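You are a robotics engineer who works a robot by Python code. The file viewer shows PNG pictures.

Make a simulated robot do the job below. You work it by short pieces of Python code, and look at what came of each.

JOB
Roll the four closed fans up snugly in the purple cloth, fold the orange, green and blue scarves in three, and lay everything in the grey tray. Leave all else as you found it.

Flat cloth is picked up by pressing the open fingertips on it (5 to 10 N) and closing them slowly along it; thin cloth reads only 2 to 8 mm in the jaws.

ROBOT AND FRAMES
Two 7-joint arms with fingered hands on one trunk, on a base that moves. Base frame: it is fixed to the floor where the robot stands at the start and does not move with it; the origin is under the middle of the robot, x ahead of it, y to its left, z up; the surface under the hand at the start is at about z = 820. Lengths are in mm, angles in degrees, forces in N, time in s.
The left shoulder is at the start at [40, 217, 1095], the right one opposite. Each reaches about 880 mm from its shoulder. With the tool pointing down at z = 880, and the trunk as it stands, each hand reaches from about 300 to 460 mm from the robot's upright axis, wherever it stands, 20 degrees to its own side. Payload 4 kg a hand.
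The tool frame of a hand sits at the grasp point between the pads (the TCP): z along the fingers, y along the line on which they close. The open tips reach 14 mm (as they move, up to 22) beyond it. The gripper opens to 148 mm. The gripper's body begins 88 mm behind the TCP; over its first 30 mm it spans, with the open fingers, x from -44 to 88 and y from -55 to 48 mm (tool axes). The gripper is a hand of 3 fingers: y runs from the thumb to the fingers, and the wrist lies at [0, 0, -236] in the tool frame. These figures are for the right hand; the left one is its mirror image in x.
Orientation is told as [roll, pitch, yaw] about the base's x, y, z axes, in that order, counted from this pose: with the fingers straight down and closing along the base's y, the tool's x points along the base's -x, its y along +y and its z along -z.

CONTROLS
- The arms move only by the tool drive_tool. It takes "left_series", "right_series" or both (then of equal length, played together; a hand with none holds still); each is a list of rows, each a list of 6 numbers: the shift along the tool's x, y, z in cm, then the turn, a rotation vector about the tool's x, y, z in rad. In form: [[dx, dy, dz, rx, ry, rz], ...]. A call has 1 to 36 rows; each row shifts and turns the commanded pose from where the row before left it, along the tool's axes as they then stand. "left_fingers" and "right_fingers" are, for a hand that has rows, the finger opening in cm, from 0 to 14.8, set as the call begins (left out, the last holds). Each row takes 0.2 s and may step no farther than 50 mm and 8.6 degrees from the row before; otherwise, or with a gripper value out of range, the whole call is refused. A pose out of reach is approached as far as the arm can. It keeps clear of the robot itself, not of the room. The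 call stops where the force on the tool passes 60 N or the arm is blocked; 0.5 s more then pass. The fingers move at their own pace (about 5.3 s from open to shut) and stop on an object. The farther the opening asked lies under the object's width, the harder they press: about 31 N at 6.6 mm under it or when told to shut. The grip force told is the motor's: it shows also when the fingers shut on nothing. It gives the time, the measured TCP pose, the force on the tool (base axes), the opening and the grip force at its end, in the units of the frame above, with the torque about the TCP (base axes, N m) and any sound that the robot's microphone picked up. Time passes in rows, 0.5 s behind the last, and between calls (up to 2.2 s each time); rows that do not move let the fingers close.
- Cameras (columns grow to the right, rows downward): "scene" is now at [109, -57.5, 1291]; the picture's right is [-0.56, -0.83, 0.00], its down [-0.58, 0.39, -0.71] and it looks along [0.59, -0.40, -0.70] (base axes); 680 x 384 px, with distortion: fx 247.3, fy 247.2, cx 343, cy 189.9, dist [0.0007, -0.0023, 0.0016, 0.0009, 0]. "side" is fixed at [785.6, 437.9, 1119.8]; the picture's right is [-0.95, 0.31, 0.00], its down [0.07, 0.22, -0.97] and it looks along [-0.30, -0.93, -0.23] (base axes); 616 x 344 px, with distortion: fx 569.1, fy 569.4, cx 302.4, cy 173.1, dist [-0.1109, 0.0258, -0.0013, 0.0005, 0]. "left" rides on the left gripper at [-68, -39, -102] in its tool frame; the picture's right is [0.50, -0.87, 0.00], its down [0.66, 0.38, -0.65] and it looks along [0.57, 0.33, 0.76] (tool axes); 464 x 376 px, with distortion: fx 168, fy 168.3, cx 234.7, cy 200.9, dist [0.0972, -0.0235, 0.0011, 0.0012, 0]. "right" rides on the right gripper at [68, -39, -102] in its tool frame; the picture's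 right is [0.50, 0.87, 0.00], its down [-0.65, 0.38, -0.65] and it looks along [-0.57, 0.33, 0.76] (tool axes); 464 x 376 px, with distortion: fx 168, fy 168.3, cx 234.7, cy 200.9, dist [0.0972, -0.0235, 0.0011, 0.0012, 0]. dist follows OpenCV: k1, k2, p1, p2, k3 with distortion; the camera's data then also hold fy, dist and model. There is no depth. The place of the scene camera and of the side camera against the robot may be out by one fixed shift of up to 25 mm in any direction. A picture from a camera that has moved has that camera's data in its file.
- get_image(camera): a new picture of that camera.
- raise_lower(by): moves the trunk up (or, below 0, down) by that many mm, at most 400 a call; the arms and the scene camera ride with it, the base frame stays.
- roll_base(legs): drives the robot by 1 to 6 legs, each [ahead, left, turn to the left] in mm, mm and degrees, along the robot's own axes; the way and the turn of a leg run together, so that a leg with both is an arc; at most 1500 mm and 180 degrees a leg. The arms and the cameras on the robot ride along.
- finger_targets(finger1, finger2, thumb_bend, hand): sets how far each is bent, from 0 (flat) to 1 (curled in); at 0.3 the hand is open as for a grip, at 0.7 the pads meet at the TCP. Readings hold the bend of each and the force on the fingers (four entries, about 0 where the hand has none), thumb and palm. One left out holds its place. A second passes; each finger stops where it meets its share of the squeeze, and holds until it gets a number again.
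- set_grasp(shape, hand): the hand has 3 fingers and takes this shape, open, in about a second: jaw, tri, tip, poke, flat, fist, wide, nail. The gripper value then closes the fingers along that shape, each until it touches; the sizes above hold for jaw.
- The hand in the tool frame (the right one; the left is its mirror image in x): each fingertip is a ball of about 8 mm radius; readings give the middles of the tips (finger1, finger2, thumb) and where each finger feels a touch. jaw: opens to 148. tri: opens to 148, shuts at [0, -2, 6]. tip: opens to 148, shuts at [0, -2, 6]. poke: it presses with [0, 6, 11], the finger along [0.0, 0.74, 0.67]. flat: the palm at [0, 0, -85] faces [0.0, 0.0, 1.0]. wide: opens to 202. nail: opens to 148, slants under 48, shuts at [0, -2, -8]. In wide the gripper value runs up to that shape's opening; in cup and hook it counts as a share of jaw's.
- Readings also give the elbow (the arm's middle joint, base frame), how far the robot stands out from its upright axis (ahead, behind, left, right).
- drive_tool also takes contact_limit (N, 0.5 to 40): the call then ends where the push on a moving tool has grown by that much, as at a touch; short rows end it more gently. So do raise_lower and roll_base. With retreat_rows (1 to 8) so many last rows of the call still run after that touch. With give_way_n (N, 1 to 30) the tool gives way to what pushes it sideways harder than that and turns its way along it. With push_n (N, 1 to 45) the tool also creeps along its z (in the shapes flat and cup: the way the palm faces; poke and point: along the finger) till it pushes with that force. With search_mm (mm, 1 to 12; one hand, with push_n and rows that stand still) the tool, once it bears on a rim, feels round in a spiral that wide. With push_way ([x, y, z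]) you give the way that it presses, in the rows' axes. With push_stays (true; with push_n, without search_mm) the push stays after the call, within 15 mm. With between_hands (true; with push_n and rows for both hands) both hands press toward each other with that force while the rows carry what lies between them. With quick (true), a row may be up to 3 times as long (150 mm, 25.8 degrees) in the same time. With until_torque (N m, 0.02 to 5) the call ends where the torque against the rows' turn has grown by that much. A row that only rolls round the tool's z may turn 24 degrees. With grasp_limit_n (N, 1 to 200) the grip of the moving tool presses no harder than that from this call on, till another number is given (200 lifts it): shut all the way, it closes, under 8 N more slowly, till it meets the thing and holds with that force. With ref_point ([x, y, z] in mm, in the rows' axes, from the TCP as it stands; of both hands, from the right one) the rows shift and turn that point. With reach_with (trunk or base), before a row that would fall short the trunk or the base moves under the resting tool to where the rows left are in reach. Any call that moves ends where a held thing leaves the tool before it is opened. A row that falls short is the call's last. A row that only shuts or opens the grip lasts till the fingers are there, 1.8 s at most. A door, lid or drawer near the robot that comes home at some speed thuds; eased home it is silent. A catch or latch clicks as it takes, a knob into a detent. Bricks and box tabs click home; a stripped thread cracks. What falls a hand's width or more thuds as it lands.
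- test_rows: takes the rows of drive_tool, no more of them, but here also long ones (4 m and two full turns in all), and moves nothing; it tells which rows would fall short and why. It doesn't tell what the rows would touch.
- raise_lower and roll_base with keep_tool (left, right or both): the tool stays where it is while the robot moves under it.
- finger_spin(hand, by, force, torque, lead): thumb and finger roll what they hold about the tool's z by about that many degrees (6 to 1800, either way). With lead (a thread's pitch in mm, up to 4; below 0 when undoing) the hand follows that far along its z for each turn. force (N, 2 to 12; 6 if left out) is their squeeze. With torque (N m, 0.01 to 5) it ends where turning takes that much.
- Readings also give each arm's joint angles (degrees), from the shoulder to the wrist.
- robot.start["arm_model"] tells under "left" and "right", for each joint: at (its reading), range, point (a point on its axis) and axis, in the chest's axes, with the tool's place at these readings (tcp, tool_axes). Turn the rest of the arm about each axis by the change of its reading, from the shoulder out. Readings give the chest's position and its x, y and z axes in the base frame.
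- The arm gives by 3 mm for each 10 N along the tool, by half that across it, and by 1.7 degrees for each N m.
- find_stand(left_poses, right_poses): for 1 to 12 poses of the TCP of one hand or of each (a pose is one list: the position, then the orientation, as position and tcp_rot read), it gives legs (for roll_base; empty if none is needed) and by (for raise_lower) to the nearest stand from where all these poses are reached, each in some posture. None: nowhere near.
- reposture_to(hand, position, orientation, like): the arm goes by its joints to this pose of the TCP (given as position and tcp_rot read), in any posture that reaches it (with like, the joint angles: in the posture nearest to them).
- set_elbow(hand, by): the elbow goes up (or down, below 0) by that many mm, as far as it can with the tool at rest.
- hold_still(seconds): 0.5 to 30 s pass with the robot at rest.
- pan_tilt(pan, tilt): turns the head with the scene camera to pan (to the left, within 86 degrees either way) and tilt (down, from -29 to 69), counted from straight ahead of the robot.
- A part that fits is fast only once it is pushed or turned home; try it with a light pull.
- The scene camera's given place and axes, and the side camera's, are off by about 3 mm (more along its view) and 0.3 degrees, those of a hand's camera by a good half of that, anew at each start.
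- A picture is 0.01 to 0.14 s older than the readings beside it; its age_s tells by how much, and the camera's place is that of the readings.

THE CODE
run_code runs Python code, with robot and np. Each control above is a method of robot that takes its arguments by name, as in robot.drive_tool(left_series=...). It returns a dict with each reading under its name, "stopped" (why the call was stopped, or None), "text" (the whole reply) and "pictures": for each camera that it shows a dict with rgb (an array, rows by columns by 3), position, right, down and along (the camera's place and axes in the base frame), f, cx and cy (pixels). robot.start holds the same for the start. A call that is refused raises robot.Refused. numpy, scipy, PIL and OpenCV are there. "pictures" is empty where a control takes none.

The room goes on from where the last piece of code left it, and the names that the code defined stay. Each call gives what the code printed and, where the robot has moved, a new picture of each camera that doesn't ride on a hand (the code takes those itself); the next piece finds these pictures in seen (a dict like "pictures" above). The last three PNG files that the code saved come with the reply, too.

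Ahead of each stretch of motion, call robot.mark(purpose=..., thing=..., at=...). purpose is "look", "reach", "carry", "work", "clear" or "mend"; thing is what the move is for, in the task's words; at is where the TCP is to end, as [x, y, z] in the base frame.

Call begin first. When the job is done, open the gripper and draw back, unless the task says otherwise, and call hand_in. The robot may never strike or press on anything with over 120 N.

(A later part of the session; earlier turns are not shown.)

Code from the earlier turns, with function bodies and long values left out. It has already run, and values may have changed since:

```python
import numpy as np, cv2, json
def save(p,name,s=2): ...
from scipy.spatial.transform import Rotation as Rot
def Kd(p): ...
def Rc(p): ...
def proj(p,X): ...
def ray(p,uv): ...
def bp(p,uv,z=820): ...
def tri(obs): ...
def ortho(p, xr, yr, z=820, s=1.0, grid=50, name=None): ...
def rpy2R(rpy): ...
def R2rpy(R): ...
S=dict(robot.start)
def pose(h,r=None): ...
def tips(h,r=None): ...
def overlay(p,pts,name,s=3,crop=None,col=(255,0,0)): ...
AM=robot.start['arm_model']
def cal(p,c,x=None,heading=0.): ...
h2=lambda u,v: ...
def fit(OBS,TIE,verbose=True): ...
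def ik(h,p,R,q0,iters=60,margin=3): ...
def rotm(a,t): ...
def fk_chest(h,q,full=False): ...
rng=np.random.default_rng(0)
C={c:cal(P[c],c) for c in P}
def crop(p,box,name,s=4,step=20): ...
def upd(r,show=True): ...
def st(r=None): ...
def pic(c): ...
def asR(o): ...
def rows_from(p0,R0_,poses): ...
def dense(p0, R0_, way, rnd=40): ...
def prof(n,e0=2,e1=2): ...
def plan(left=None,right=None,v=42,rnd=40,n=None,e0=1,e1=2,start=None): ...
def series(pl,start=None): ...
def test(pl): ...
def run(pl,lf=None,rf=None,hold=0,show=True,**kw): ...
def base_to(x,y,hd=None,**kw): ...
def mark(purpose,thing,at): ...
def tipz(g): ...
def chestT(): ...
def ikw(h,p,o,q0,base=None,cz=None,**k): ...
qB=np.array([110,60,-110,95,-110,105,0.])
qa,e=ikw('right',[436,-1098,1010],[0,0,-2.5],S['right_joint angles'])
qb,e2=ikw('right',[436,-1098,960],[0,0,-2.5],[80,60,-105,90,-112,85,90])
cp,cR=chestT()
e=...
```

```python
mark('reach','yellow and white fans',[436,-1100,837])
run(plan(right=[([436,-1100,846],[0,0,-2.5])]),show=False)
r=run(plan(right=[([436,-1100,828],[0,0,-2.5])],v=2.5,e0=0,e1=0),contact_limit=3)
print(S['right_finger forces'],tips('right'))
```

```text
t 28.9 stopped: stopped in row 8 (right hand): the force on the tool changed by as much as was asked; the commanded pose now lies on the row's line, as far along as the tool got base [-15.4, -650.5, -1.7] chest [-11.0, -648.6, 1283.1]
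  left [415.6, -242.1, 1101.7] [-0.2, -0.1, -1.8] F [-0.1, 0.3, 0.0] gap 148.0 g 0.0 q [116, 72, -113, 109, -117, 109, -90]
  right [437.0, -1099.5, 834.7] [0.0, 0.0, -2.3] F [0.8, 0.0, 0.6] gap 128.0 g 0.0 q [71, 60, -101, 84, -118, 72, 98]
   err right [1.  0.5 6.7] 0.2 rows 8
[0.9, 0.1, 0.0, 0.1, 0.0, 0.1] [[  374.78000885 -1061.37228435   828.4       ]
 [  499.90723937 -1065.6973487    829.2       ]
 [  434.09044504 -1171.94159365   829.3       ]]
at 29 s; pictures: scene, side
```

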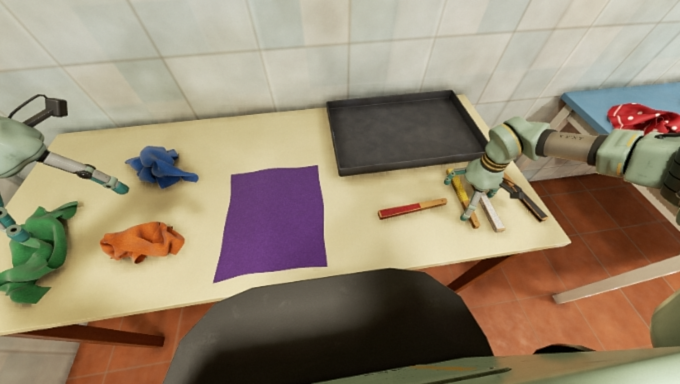

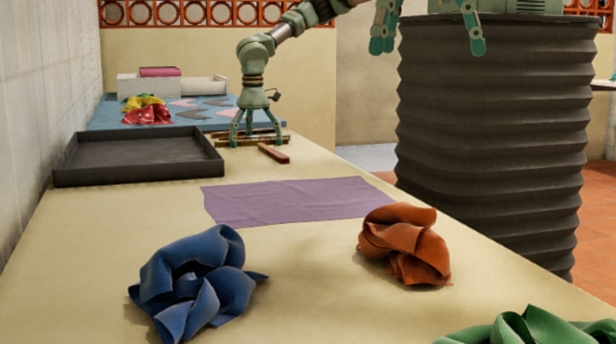

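```python
ZT=820.5
mark('reach','yellow and white fans',[436,-1100,836])
r=run(plan(right=[([436.5,-1100,835.8],[0,0,-2.5])],n=1),rf=0,hold=16,grasp_limit_n=14)
print(S['right_finger forces'],S['right_fingertips'],tips('right'))
pic('right');save(C['right'],'a.png')
pic('scene');ortho(C['scene'],(280,620),(-1320,-780),z=ZT+13,s=2.2,grid=50,name='b.png')
```

```text
t 33.0 stopped: None base [-15.4, -650.5, -1.7] chest [-11.1, -648.4, 1283.2]
  left [415.3, -241.9, 1101.8] [-0.2, -0.1, -1.8] F [-0.1, -0.2, 0.0] gap 148.0 g 0.1 q [116, 72, -113, 109, -117, 109, -90]
  right [435.3, -1100.4, 835.8] [-0.1, -0.1, -2.3] F [0.6, 0.1, -0.6] gap 53.8 g 13.7 q [71, 60, -102, 85, -118, 72, 98]
   err right [-1.2 -0.4  0. ] 0.2 rows 17
[1.5, 2.9, 0.0, 0.1, 4.2, 0.0] [[26.4, 16.4, 5.4], [-22.5, 14.7, 5.5], [0.2, -38.8, 6.1]] [[  409.58855739 -1082.96355659   830.32531644]
 [  458.38102716 -1086.62480733   830.31363035]
 [  433.5531428  -1139.17171758   829.76738815]]
at 34 s; pictures: scene, side, a.png, b.png
```

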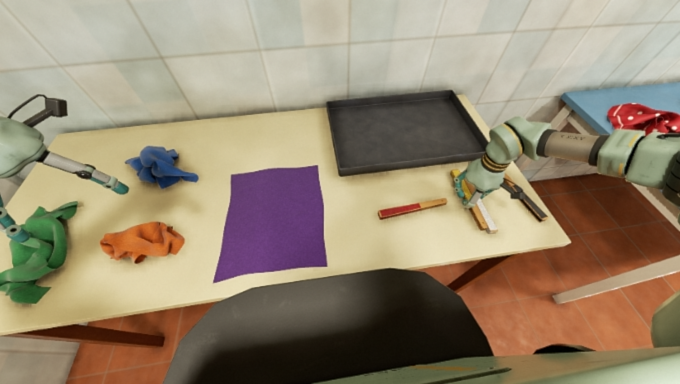

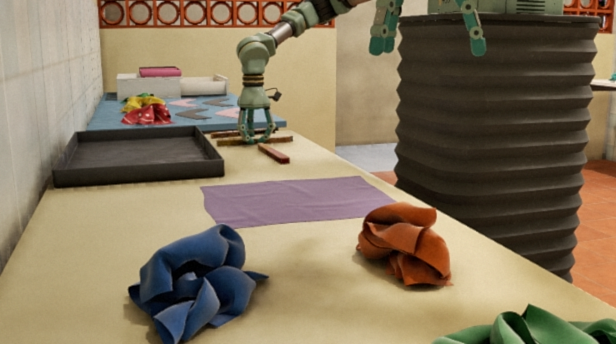

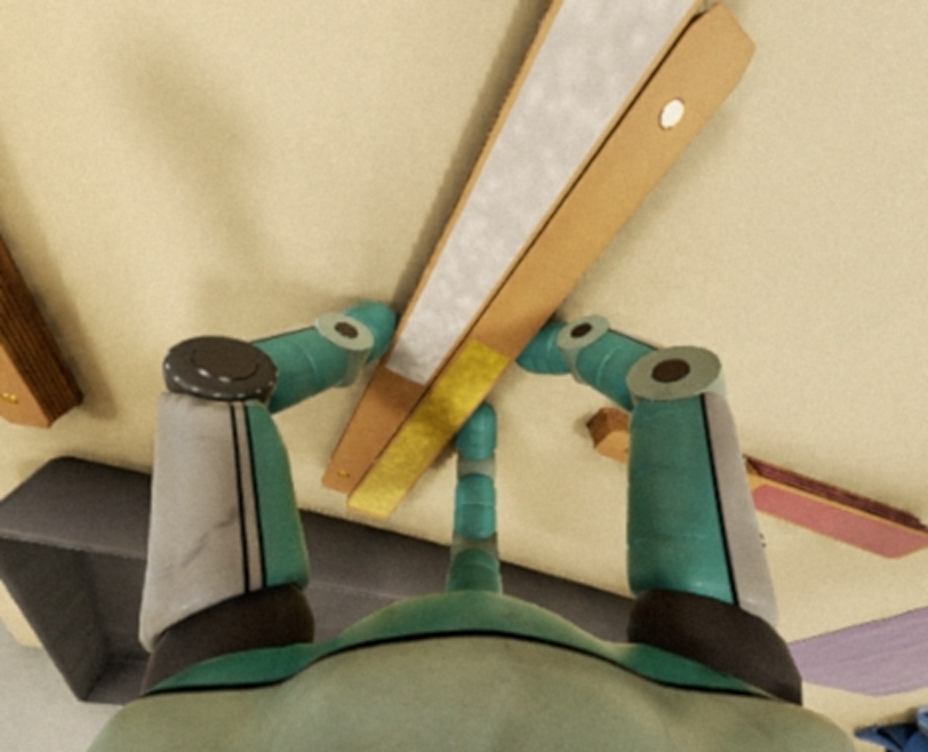

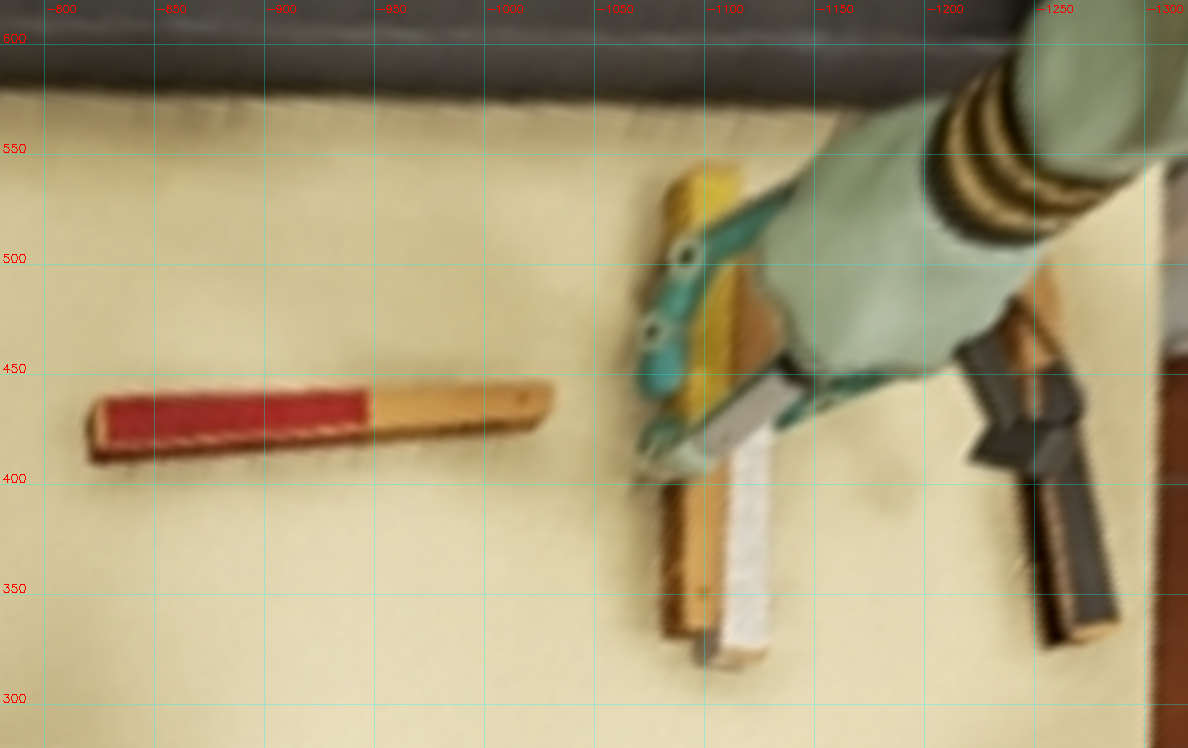

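```python
ortho(C['right'],(300,580),(-1200,-1020),z=ZT+13,s=3.5,grid=20,name='a.png')
ortho(C['scene'],(280,700),(-720,-340),z=ZT+1,s=2.4,grid=20,name='b.png')
print(test(plan(right=[([436,-1100,885],None),([530,-533,885],[0,0,88]),([530,-533,838],None)])))
```

```text
right hand would fall short: row 18 (row 18: joint 2 at its end (1 is at the shoulder); short by 9.0 mm and 0.0 degrees; the last pose is in reach with the trunk moved by -50.0 mm; with reach_with the robot looks for a place from which the rows are in reach)
right fingertips at the last pose, as now bent (base frame): [[519.0, -547.0, 834.0], [520.0, -521.0, 833.0], [571.0, -535.0, 830.0]]
at 36 s; pictures: scene, side, a.png, b.png
```

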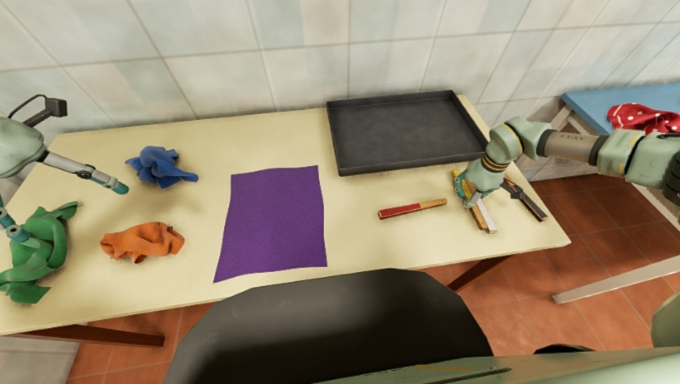

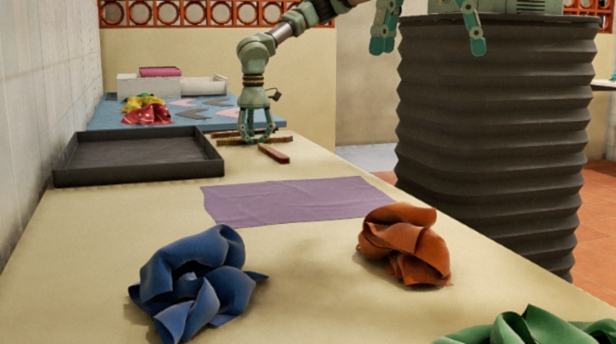

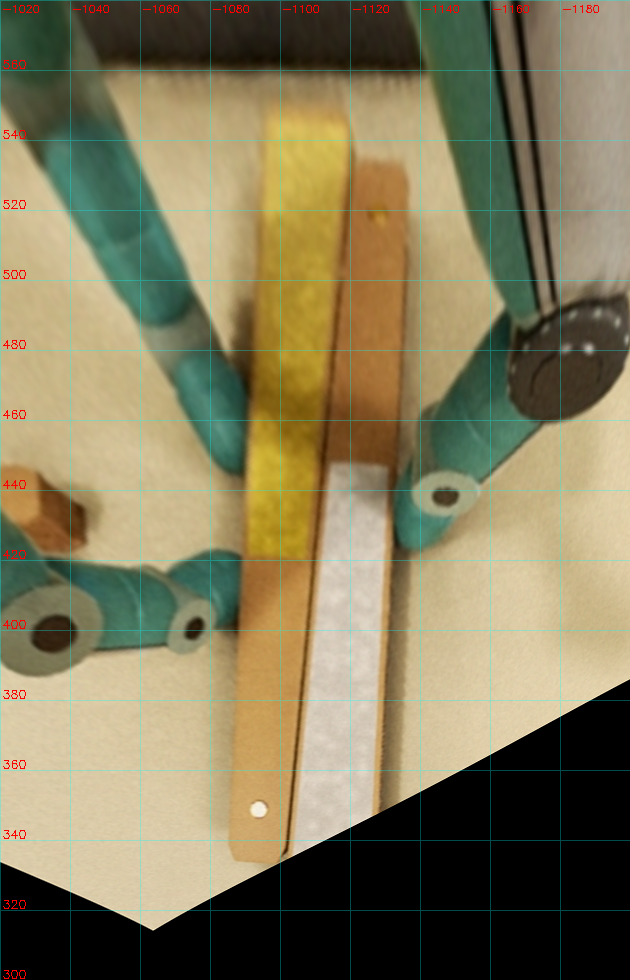

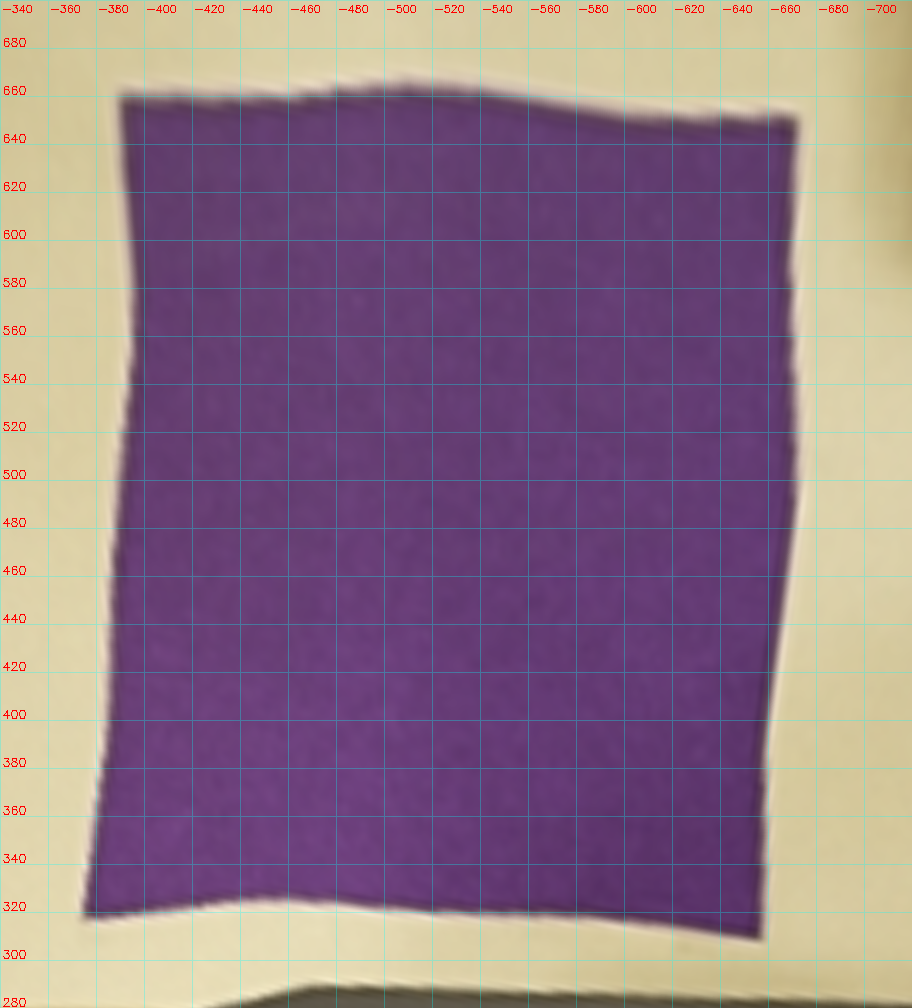

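```python
mark('carry','yellow and white fans',[527.4,-530.4,838])
run(plan(right=[([436,-1100,890],None),([480,-800,950],[0,0,45]),([527.4,-530.4,965],[0,0,88.9])],v=38,e0=3))
r=upd(robot.raise_lower(by=-100))
pic('right');save(C['right'],'a.png')
print(S['right_finger forces'],S['right_fingertips'])
```

```text
t 40.8 stopped: None base [-15.4, -650.5, -1.7] chest [-10.1, -645.3, 1283.1]
  left [415.5, -241.2, 1101.6] [-0.2, -0.1, -1.8] F [0.1, 0.1, -0.2] gap 148.0 g 0.2 q [117, 72, -112, 109, -117, 109, -90]
  right [530.7, -528.5, 963.1] [0.3, 0.3, 88.6] F [0.6, -0.5, -0.7] gap 49.0 g 13.8 q [87, -16, -105, 46, -110, 93, 33]
   err right [ 3.3  1.9 -1.9] 0.5 rows 19
t 42.9 stopped: None base [-15.4, -650.5, -1.7] chest [-10.8, -645.7, 1181.0]
  left [415.0, -241.3, 1001.4] [-0.2, -0.1, -1.8] F [0.3, -0.2, 0.2] gap 148.0 g 0.0 q [117, 72, -113, 109, -117, 109, -90]
  right [530.4, -529.1, 863.1] [0.2, 0.2, 88.6] F [0.3, -0.1, -0.3] gap 49.1 g 13.7 q [87, -16, -105, 47, -110, 93, 34]
[8.2, 10.1, 0.0, 0.0, 18.2, 0.1] [[15.0, 11.2, 1.6], [-13.3, 11.5, 3.4], [-0.3, -40.8, 6.1]]
at 43 s; pictures: scene, side, a.png
```

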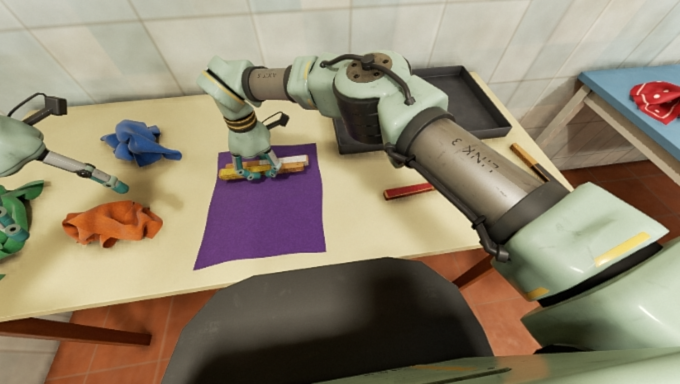

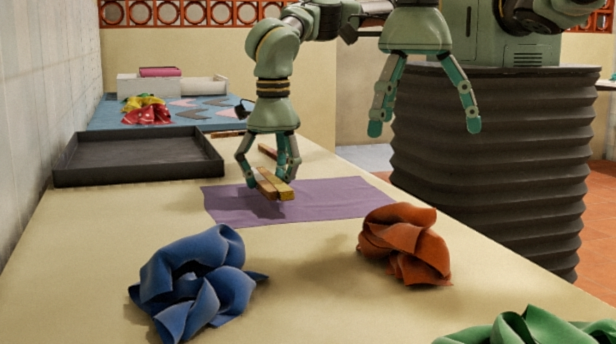

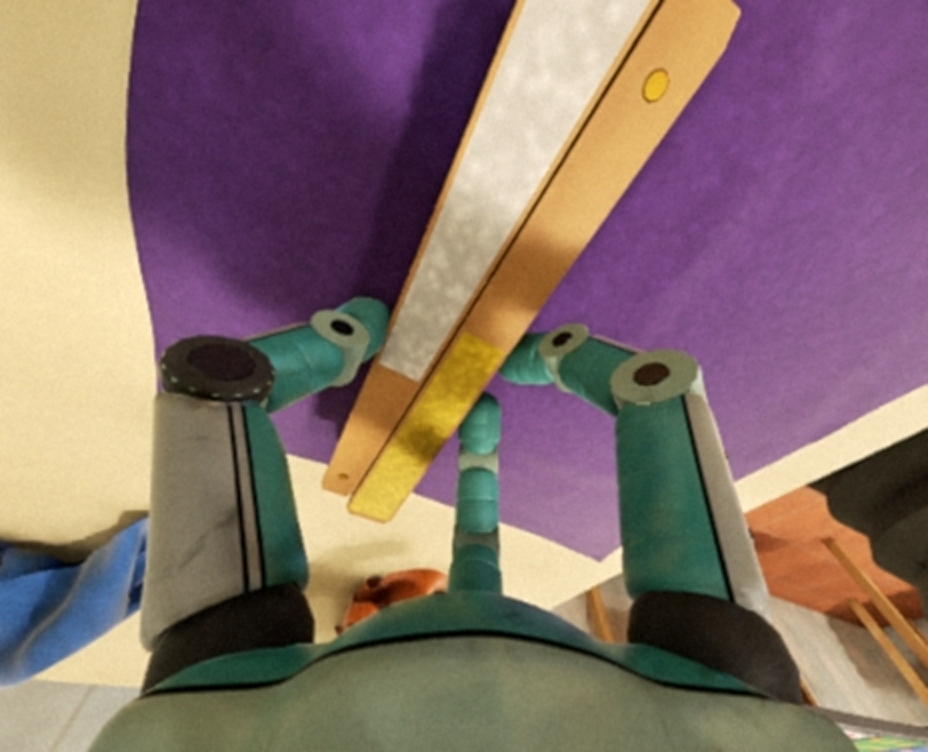

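```python
mark('carry','yellow and white fans',[524,-530,836])
run(plan(right=[([524,-530.4,844],[0,0,88.9])],v=14),show=False)
r=run(plan(right=[([524,-530.4,830],[0,0,88.9])],v=3,e0=0,e1=0),contact_limit=3)
print(S['right_finger forces'],tips('right'))
pic('right');save(C['right'],'a.png')
crop(pic('side'),(180,140,400,240),'b.png',s=6)
```

```text
t 46.3 stopped: stopped in row 5 (right hand): the force on the tool changed by as much as was asked; the commanded pose now lies on the row's line, as far along as the tool got base [-15.4, -650.5, -1.7] chest [-10.5, -645.4, 1181.1]
  left [415.7, -241.2, 1000.2] [-0.2, -0.1, -1.8] F [0.2, 0.0, 0.0] gap 148.0 g 0.1 q [117, 72, -113, 109, -117, 109, -90]
  right [524.4, -530.1, 836.5] [-0.1, 0.1, 88.9] F [-0.1, 0.2, 1.1] gap 46.6 g 13.8 q [85, -15, -106, 48, -111, 90, 36]
   err right [0.4 0.3 6.5] 0.1 rows 5
[6.9, 8.7, 0.1, 0.0, 15.4, 0.0] [[ 511.2440127  -543.55464903  833.80140452]
 [ 511.10695295 -519.4477883   833.65829522]
 [ 563.19973579 -531.05590891  830.26808689]]
at 47 s; pictures: scene, side, a.png, b.png
```

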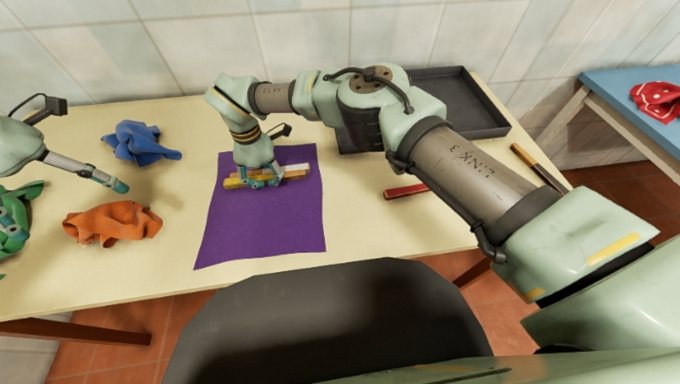

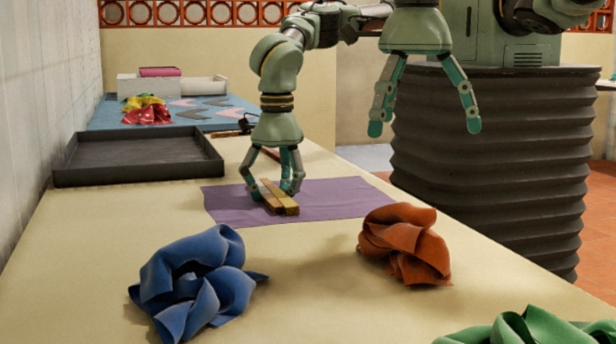

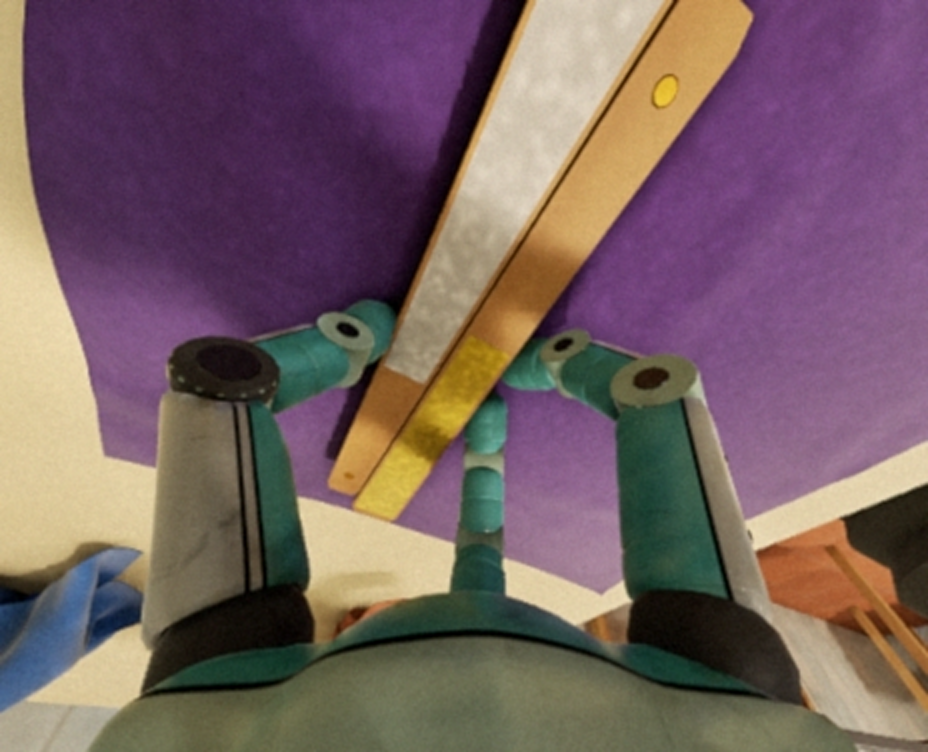

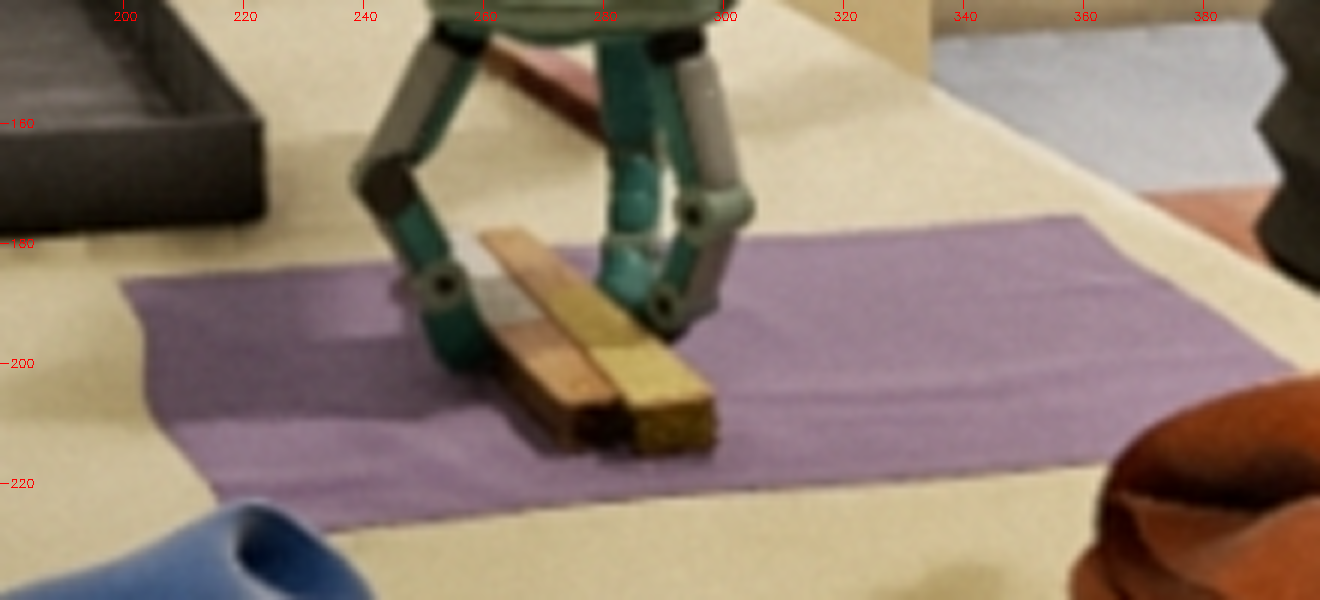

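```python
mark('clear','yellow and white fans',[524,-530,880])
p,R=pose('right')
run(plan(right=[(p+[0,0,1.2],None)],n=1),rf=66,hold=4,show=False)
def ty(yaw): return np.array([-np.sin(np.radians(yaw)),np.cos(np.radians(yaw))])
g=np.array([434,-1262])+7*ty(9.8)
mark('reach','black fan',[*g,836])
pl=plan(right=[([524,-530,895],None),([*(g+[0,60]),895],[0,0,15]),([*g,870],[0,0,9.8])],v=48,e0=2)
print(test(pl))
run(pl)
pic('right');pic('scene');pic('side')
ortho(C['right'],(300,580),(-1330,-1180),z=ZT+13,s=3.5,grid=20,name='a.png')
ortho(C['scene'],(280,700),(-1100,-340),z=ZT+14,s=1.8,grid=20,name='b.png')
print(tips('right'))
```

```text
every row is in reach
right fingertips at the last pose, as now bent (base frame): [[396.0, -1241.0, 864.0], [465.0, -1229.0, 863.0], [440.0, -1295.0, 863.0]]
t 54.9 stopped: None base [-15.4, -650.5, -1.7] chest [-11.7, -649.0, 1181.4]
  left [415.2, -242.7, 1001.0] [-0.1, -0.1, -1.8] F [0.1, 0.1, -0.1] gap 148.0 g 0.1 q [117, 72, -113, 109, -117, 109, -90]
  right [433.2, -1254.6, 869.4] [0.0, -0.1, 10.0] F [0.6, 0.1, 0.0] gap 66.1 g 0.1 q [92, 69, -109, 67, -109, 88, 49]
   err right [ 0.4  0.5 -0.6] 0.2 rows 19
[[  394.93792767 -1240.83501813   863.93839813]
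 [  463.61382502 -1228.92868982   863.96004767]
 [  440.37593057 -1294.66255293   863.60018337]]
at 55 s; pictures: scene, side, a.png, b.png
```

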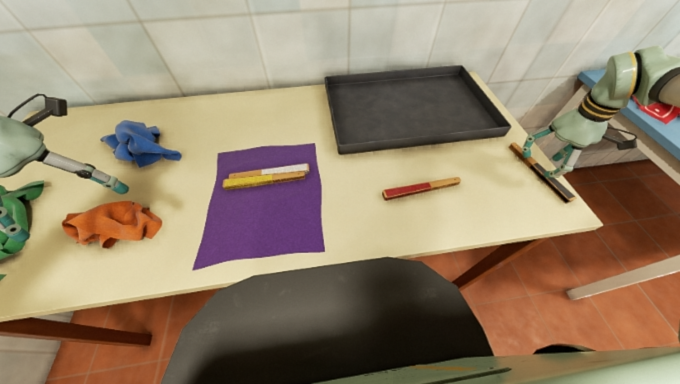

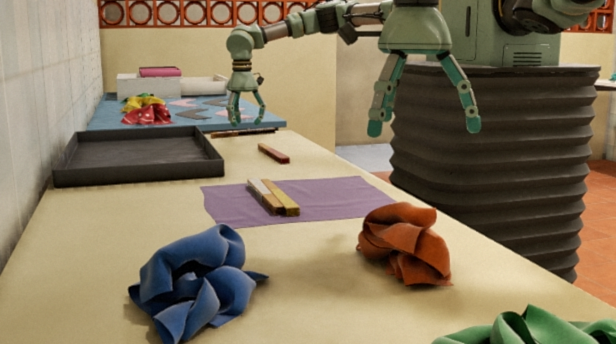

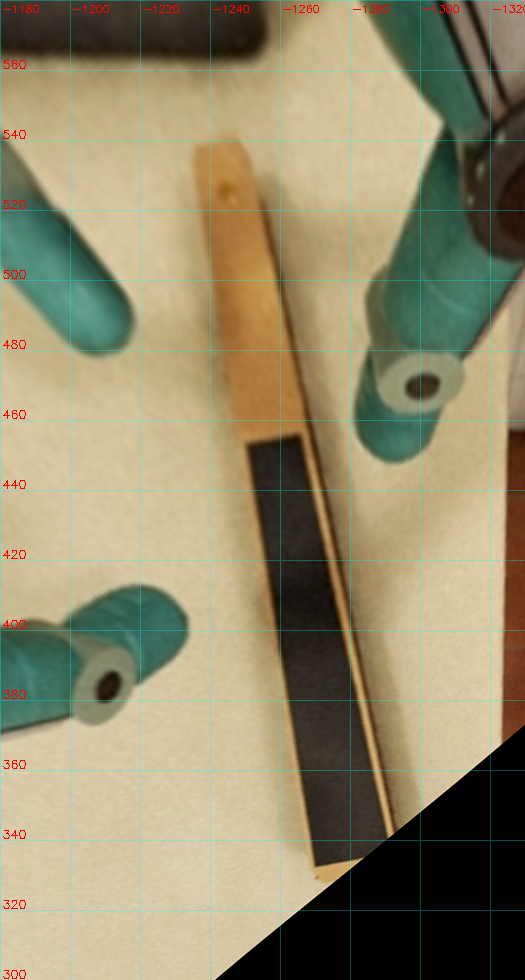

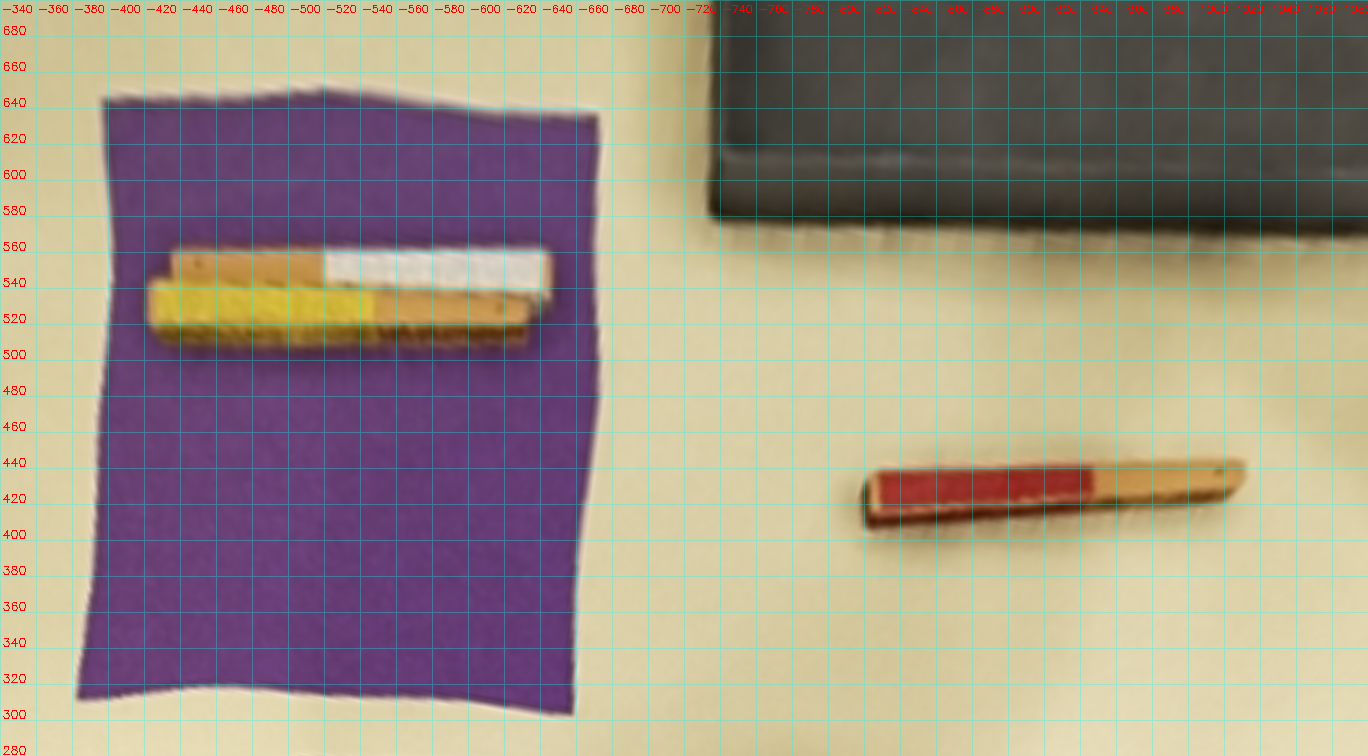

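```python
mark('reach','black fan',[433.5,-1255,835.5])
run(plan(right=[([433.5,-1255,835.6],[0,0,10.2])],v=16),show=False)
run(plan(right=[([433.5,-1255,835.6],[0,0,10.2])],n=1),rf=0,hold=9,grasp_limit_n=9)
print(S['right_finger forces'],S['right_fingertips'])
pic('right')
ortho(C['right'],(300,580),(-1330,-1180),z=ZT+13,s=3.5,grid=20,name='a.png')
```

```text
t 58.9 stopped: None base [-15.4, -650.5, -1.7] chest [-11.9, -648.8, 1181.4]
  left [415.1, -242.5, 1001.1] [-0.1, -0.1, -1.8] F [0.1, -0.1, -0.4] gap 148.0 g 0.1 q [117, 72, -113, 109, -117, 109, -90]
  right [433.9, -1255.2, 835.9] [0.0, -0.1, 10.0] F [0.2, -0.2, 2.0] gap 27.5 g 9.7 q [86, 68, -108, 65, -106, 83, 50]
   err right [ 0.4 -0.2  0.3] 0.2 rows 10
[5.5, 5.1, 0.0, 0.0, 11.9, 0.1] [[14.9, 11.1, 3.8], [-14.9, 10.8, 4.3], [0.2, -20.2, 6.0]]
at 59 s; pictures: scene, side, a.png
```

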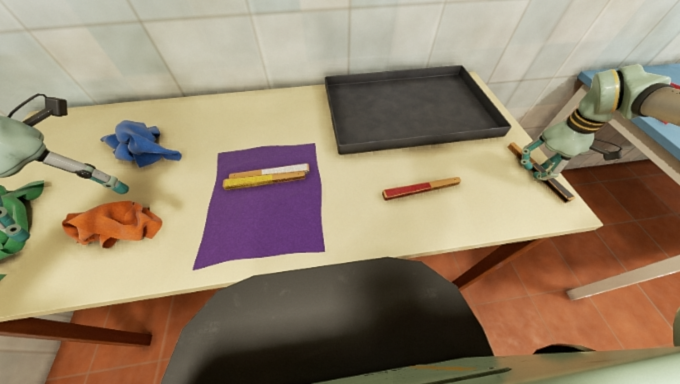

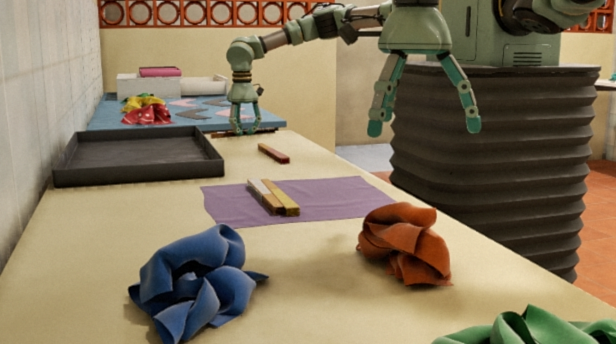

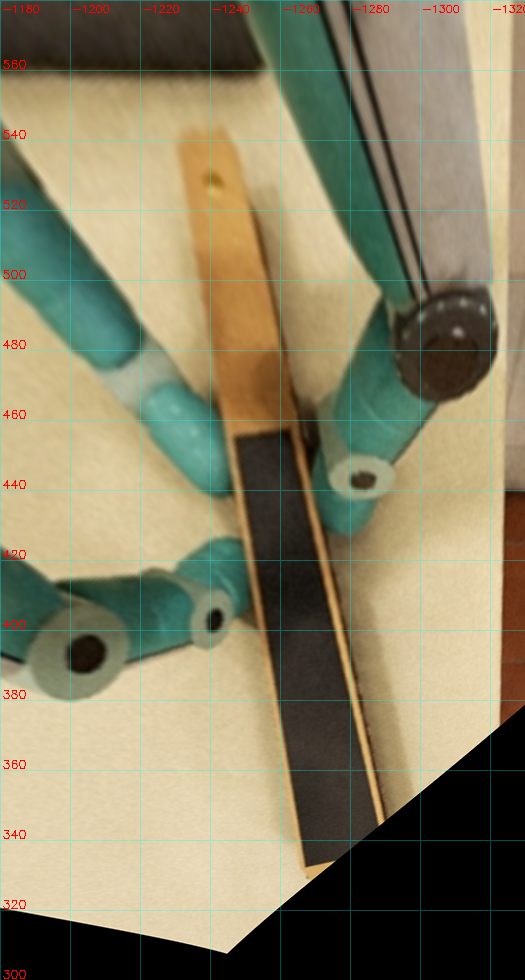

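```python
mark('carry','black fan',[473.6,-926.6,836])
run(plan(right=[([434,-1255,875],None),([473.6,-926.6,875],[0,0,91.3]),([473.6,-926.6,842],None)],v=38,e0=2,rnd=25),show=False)
r=run(plan(right=[([473.6,-926.6,832],[0,0,91.3])],v=3,e0=0,e1=0),contact_limit=3)
pic('right')
ortho(C['right'],(380,560),(-1060,-800),z=ZT+13,s=3.5,grid=20,name='a.png')
print(tips('right'))
```

```text
t 64.8 stopped: stopped in row 4 (right hand): the force on the tool changed by as much as was asked; the commanded pose now lies on the row's line, as far along as the tool got base [-15.4, -650.5, -1.7] chest [-11.1, -647.8, 1180.8]
  left [415.7, -241.7, 1000.4] [-0.2, -0.1, -1.8] F [0.1, 0.0, -0.2] gap 148.0 g 0.2 q [118, 72, -114, 109, -116, 109, -90]
  right [473.1, -927.1, 836.0] [0.1, 0.1, 91.6] F [-0.2, 0.2, 2.0] gap 26.5 g 8.3 q [90, 45, -110, 99, -118, 83, 27]
   err right [-0.5 -0.5  4. ] 0.3 rows 4
[[ 462.15359929 -940.11624756  832.8418976 ]
 [ 461.63229588 -914.32165885  832.29652058]
 [ 493.28750411 -926.74672725  829.96511176]]
at 65 s; pictures: scene, side, a.png
```

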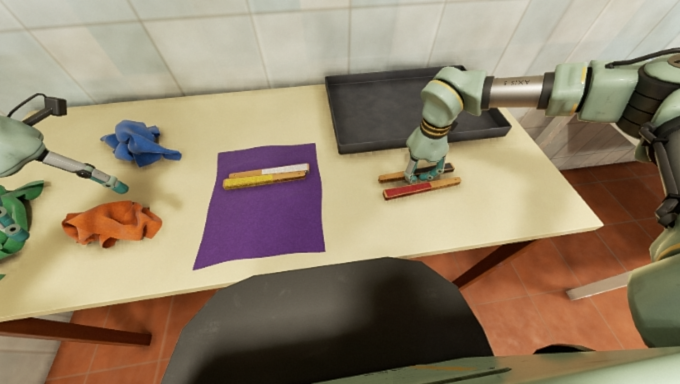

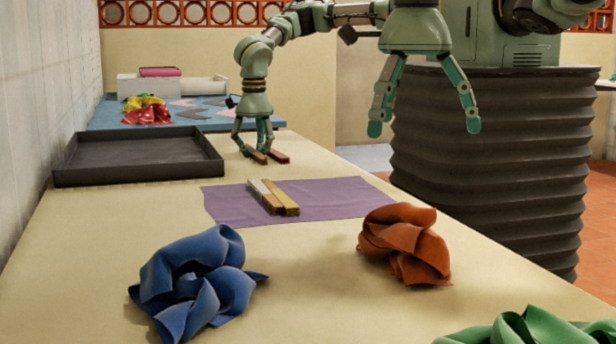

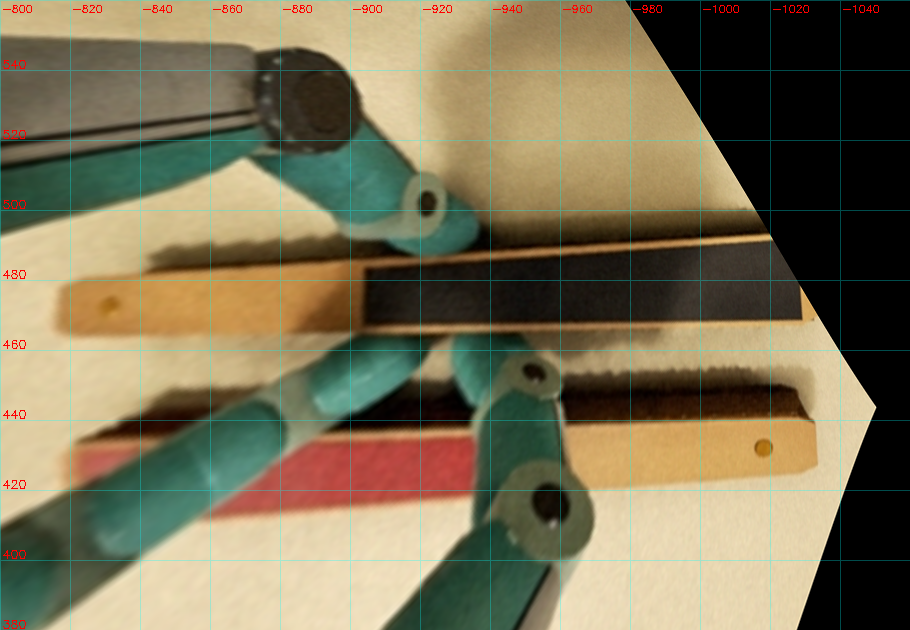

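```python
mark('clear','black fan',[473,-927,860])
p,R=pose('right')
run(plan(right=[(p+[0,0,0.8],None)],n=1),rf=42,hold=2,show=False)
run(plan(right=[(p+[0,0,24],None)],n=2),show=False)
mark('reach','red and black fans',[437,-926,835.6])
run(plan(right=[([437,-926,858],[0,0,92])],n=10),rf=122,show=False)
print(S['right_finger_gap'])
run(plan(right=[([437,-926,835.6],[0,0,92])],v=12),show=False)
print(tips('right'),S['right_ft_force'])
run(plan(right=[([437,-926,835.6],[0,0,92])],n=1),rf=0,hold=14,grasp_limit_n=10)
print(S['right_finger forces'],S['right_fingertips'])
pic('right')
ortho(C['right'],(380,560),(-1060,-800),z=ZT+14,s=3.5,grid=20,name='a.png')
crop(pic('side'),(180,120,400,240),'b.png',s=6)
```

```text
119.9
[[ 404.6639424  -987.27214769  829.11453384]
 [ 400.01077692 -867.55786231  829.42746313]
 [ 505.74481018 -924.54426579  828.25954703]] [0.4, 0.2, 0.4]
t 74.7 stopped: None base [-15.4, -650.5, -1.7] chest [-11.7, -647.6, 1180.8]
  left [415.1, -241.4, 1000.6] [-0.2, -0.1, -1.8] F [-0.1, 0.1, -0.4] gap 148.0 g 0.0 q [118, 72, -114, 109, -116, 109, -90]
  right [436.7, -924.7, 836.9] [0.1, -0.1, 92.1] F [-0.3, 0.9, 2.5] gap 55.1 g 6.9 q [90, 49, -110, 108, -121, 84, 32]
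   err right [-0.3  1.3  1.3] 0.2 rows 15
[0.0, 3.5, 0.0, 0.1, 1.3, 0.0] [[30.5, 17.0, 6.6], [-25.8, 15.8, 7.4], [0.3, -41.2, 6.3]]
at 75 s; pictures: scene, side, a.png, b.png
```

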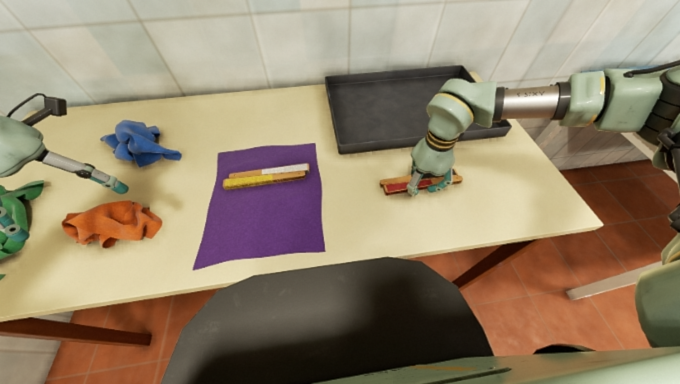

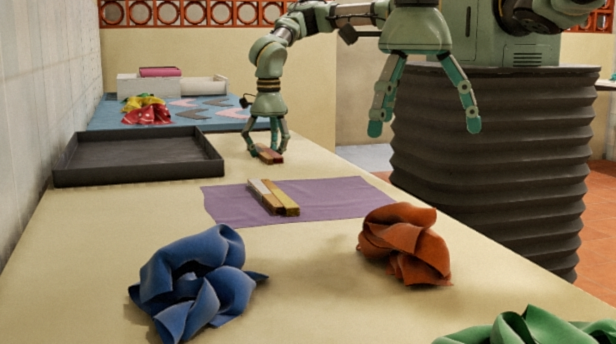

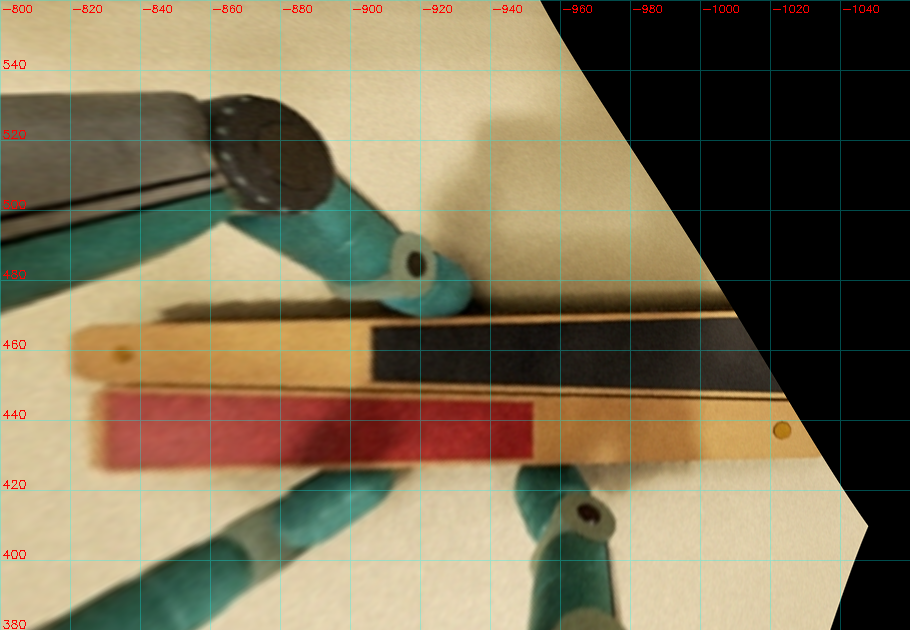

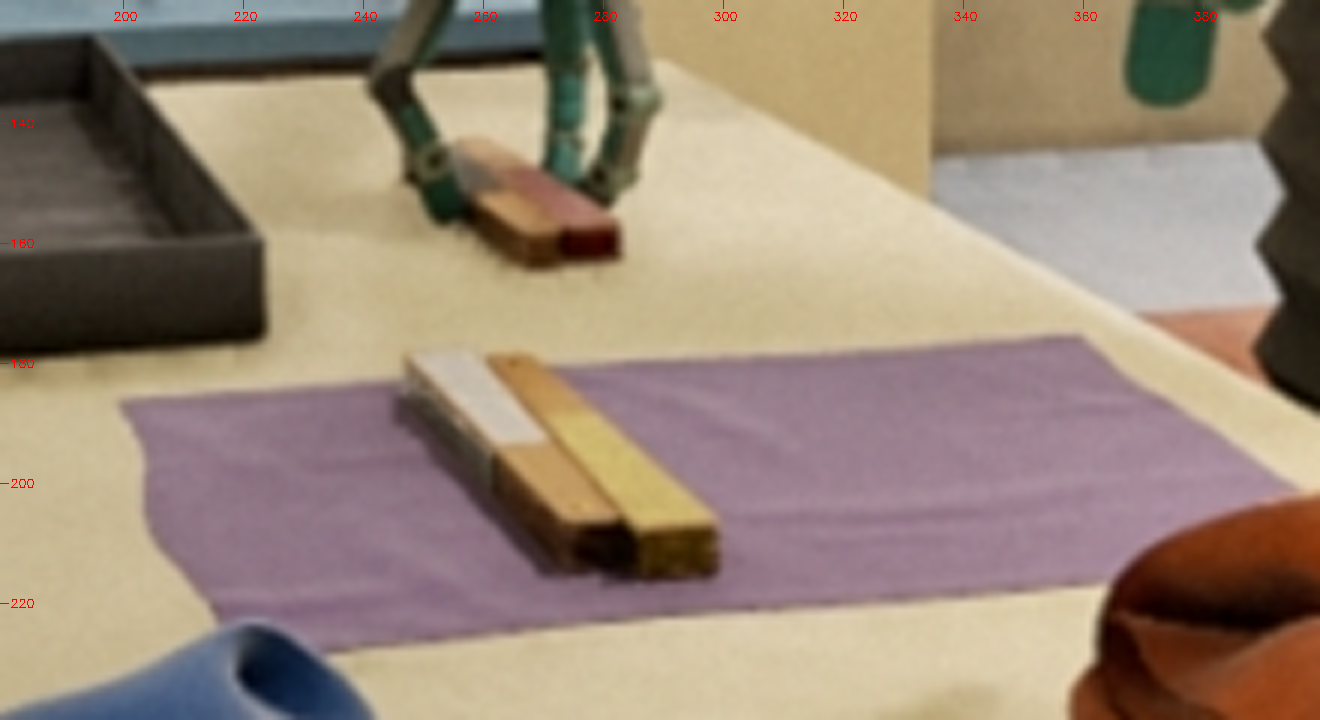

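```python
mark('carry','red and black fans',[527,-530.5,851])
run(plan(right=[([437,-925,885],None),([527,-530.5,890],[0,0,91]),([527,-530.5,866],None)],v=36,e0=3,rnd=25))
print(S['right_finger forces'],S['right_fingertips'],tips('right'))
pic('right');save(C['right'],'a.png')
ortho(C['right'],(480,600),(-680,-390),z=866-1,s=3.5,grid=20,name='b.png')
crop(pic('side'),(180,120,400,240),'c.png',s=6)
```

```text
t 80.1 stopped: None base [-15.4, -650.5, -1.7] chest [-10.6, -645.6, 1178.1]
  left [415.4, -241.2, 1000.5] [-0.2, -0.1, -1.8] F [0.1, 0.2, -0.1] gap 148.0 g 0.1 q [118, 72, -114, 109, -116, 110, -90]
  right [527.6, -530.9, 863.6] [0.0, 0.0, 91.1] F [0.5, -0.3, -0.2] gap 52.0 g 10.3 q [87, -14, -104, 50, -111, 93, 33]
   err right [ 0.6 -0.4 -2.4] 0.1 rows 16
[5.3, 7.3, 0.1, 0.0, 12.7, 0.0] [[22.9, 12.5, 4.1], [-18.9, 12.9, 5.0], [0.3, -41.2, 6.3]] [[ 515.54192503 -554.03574784  859.5       ]
 [ 514.33954565 -512.25113005  858.6       ]
 [ 568.79816657 -530.40901009  857.3       ]]
at 81 s; pictures: scene, side, a.png, b.png, c.png
```

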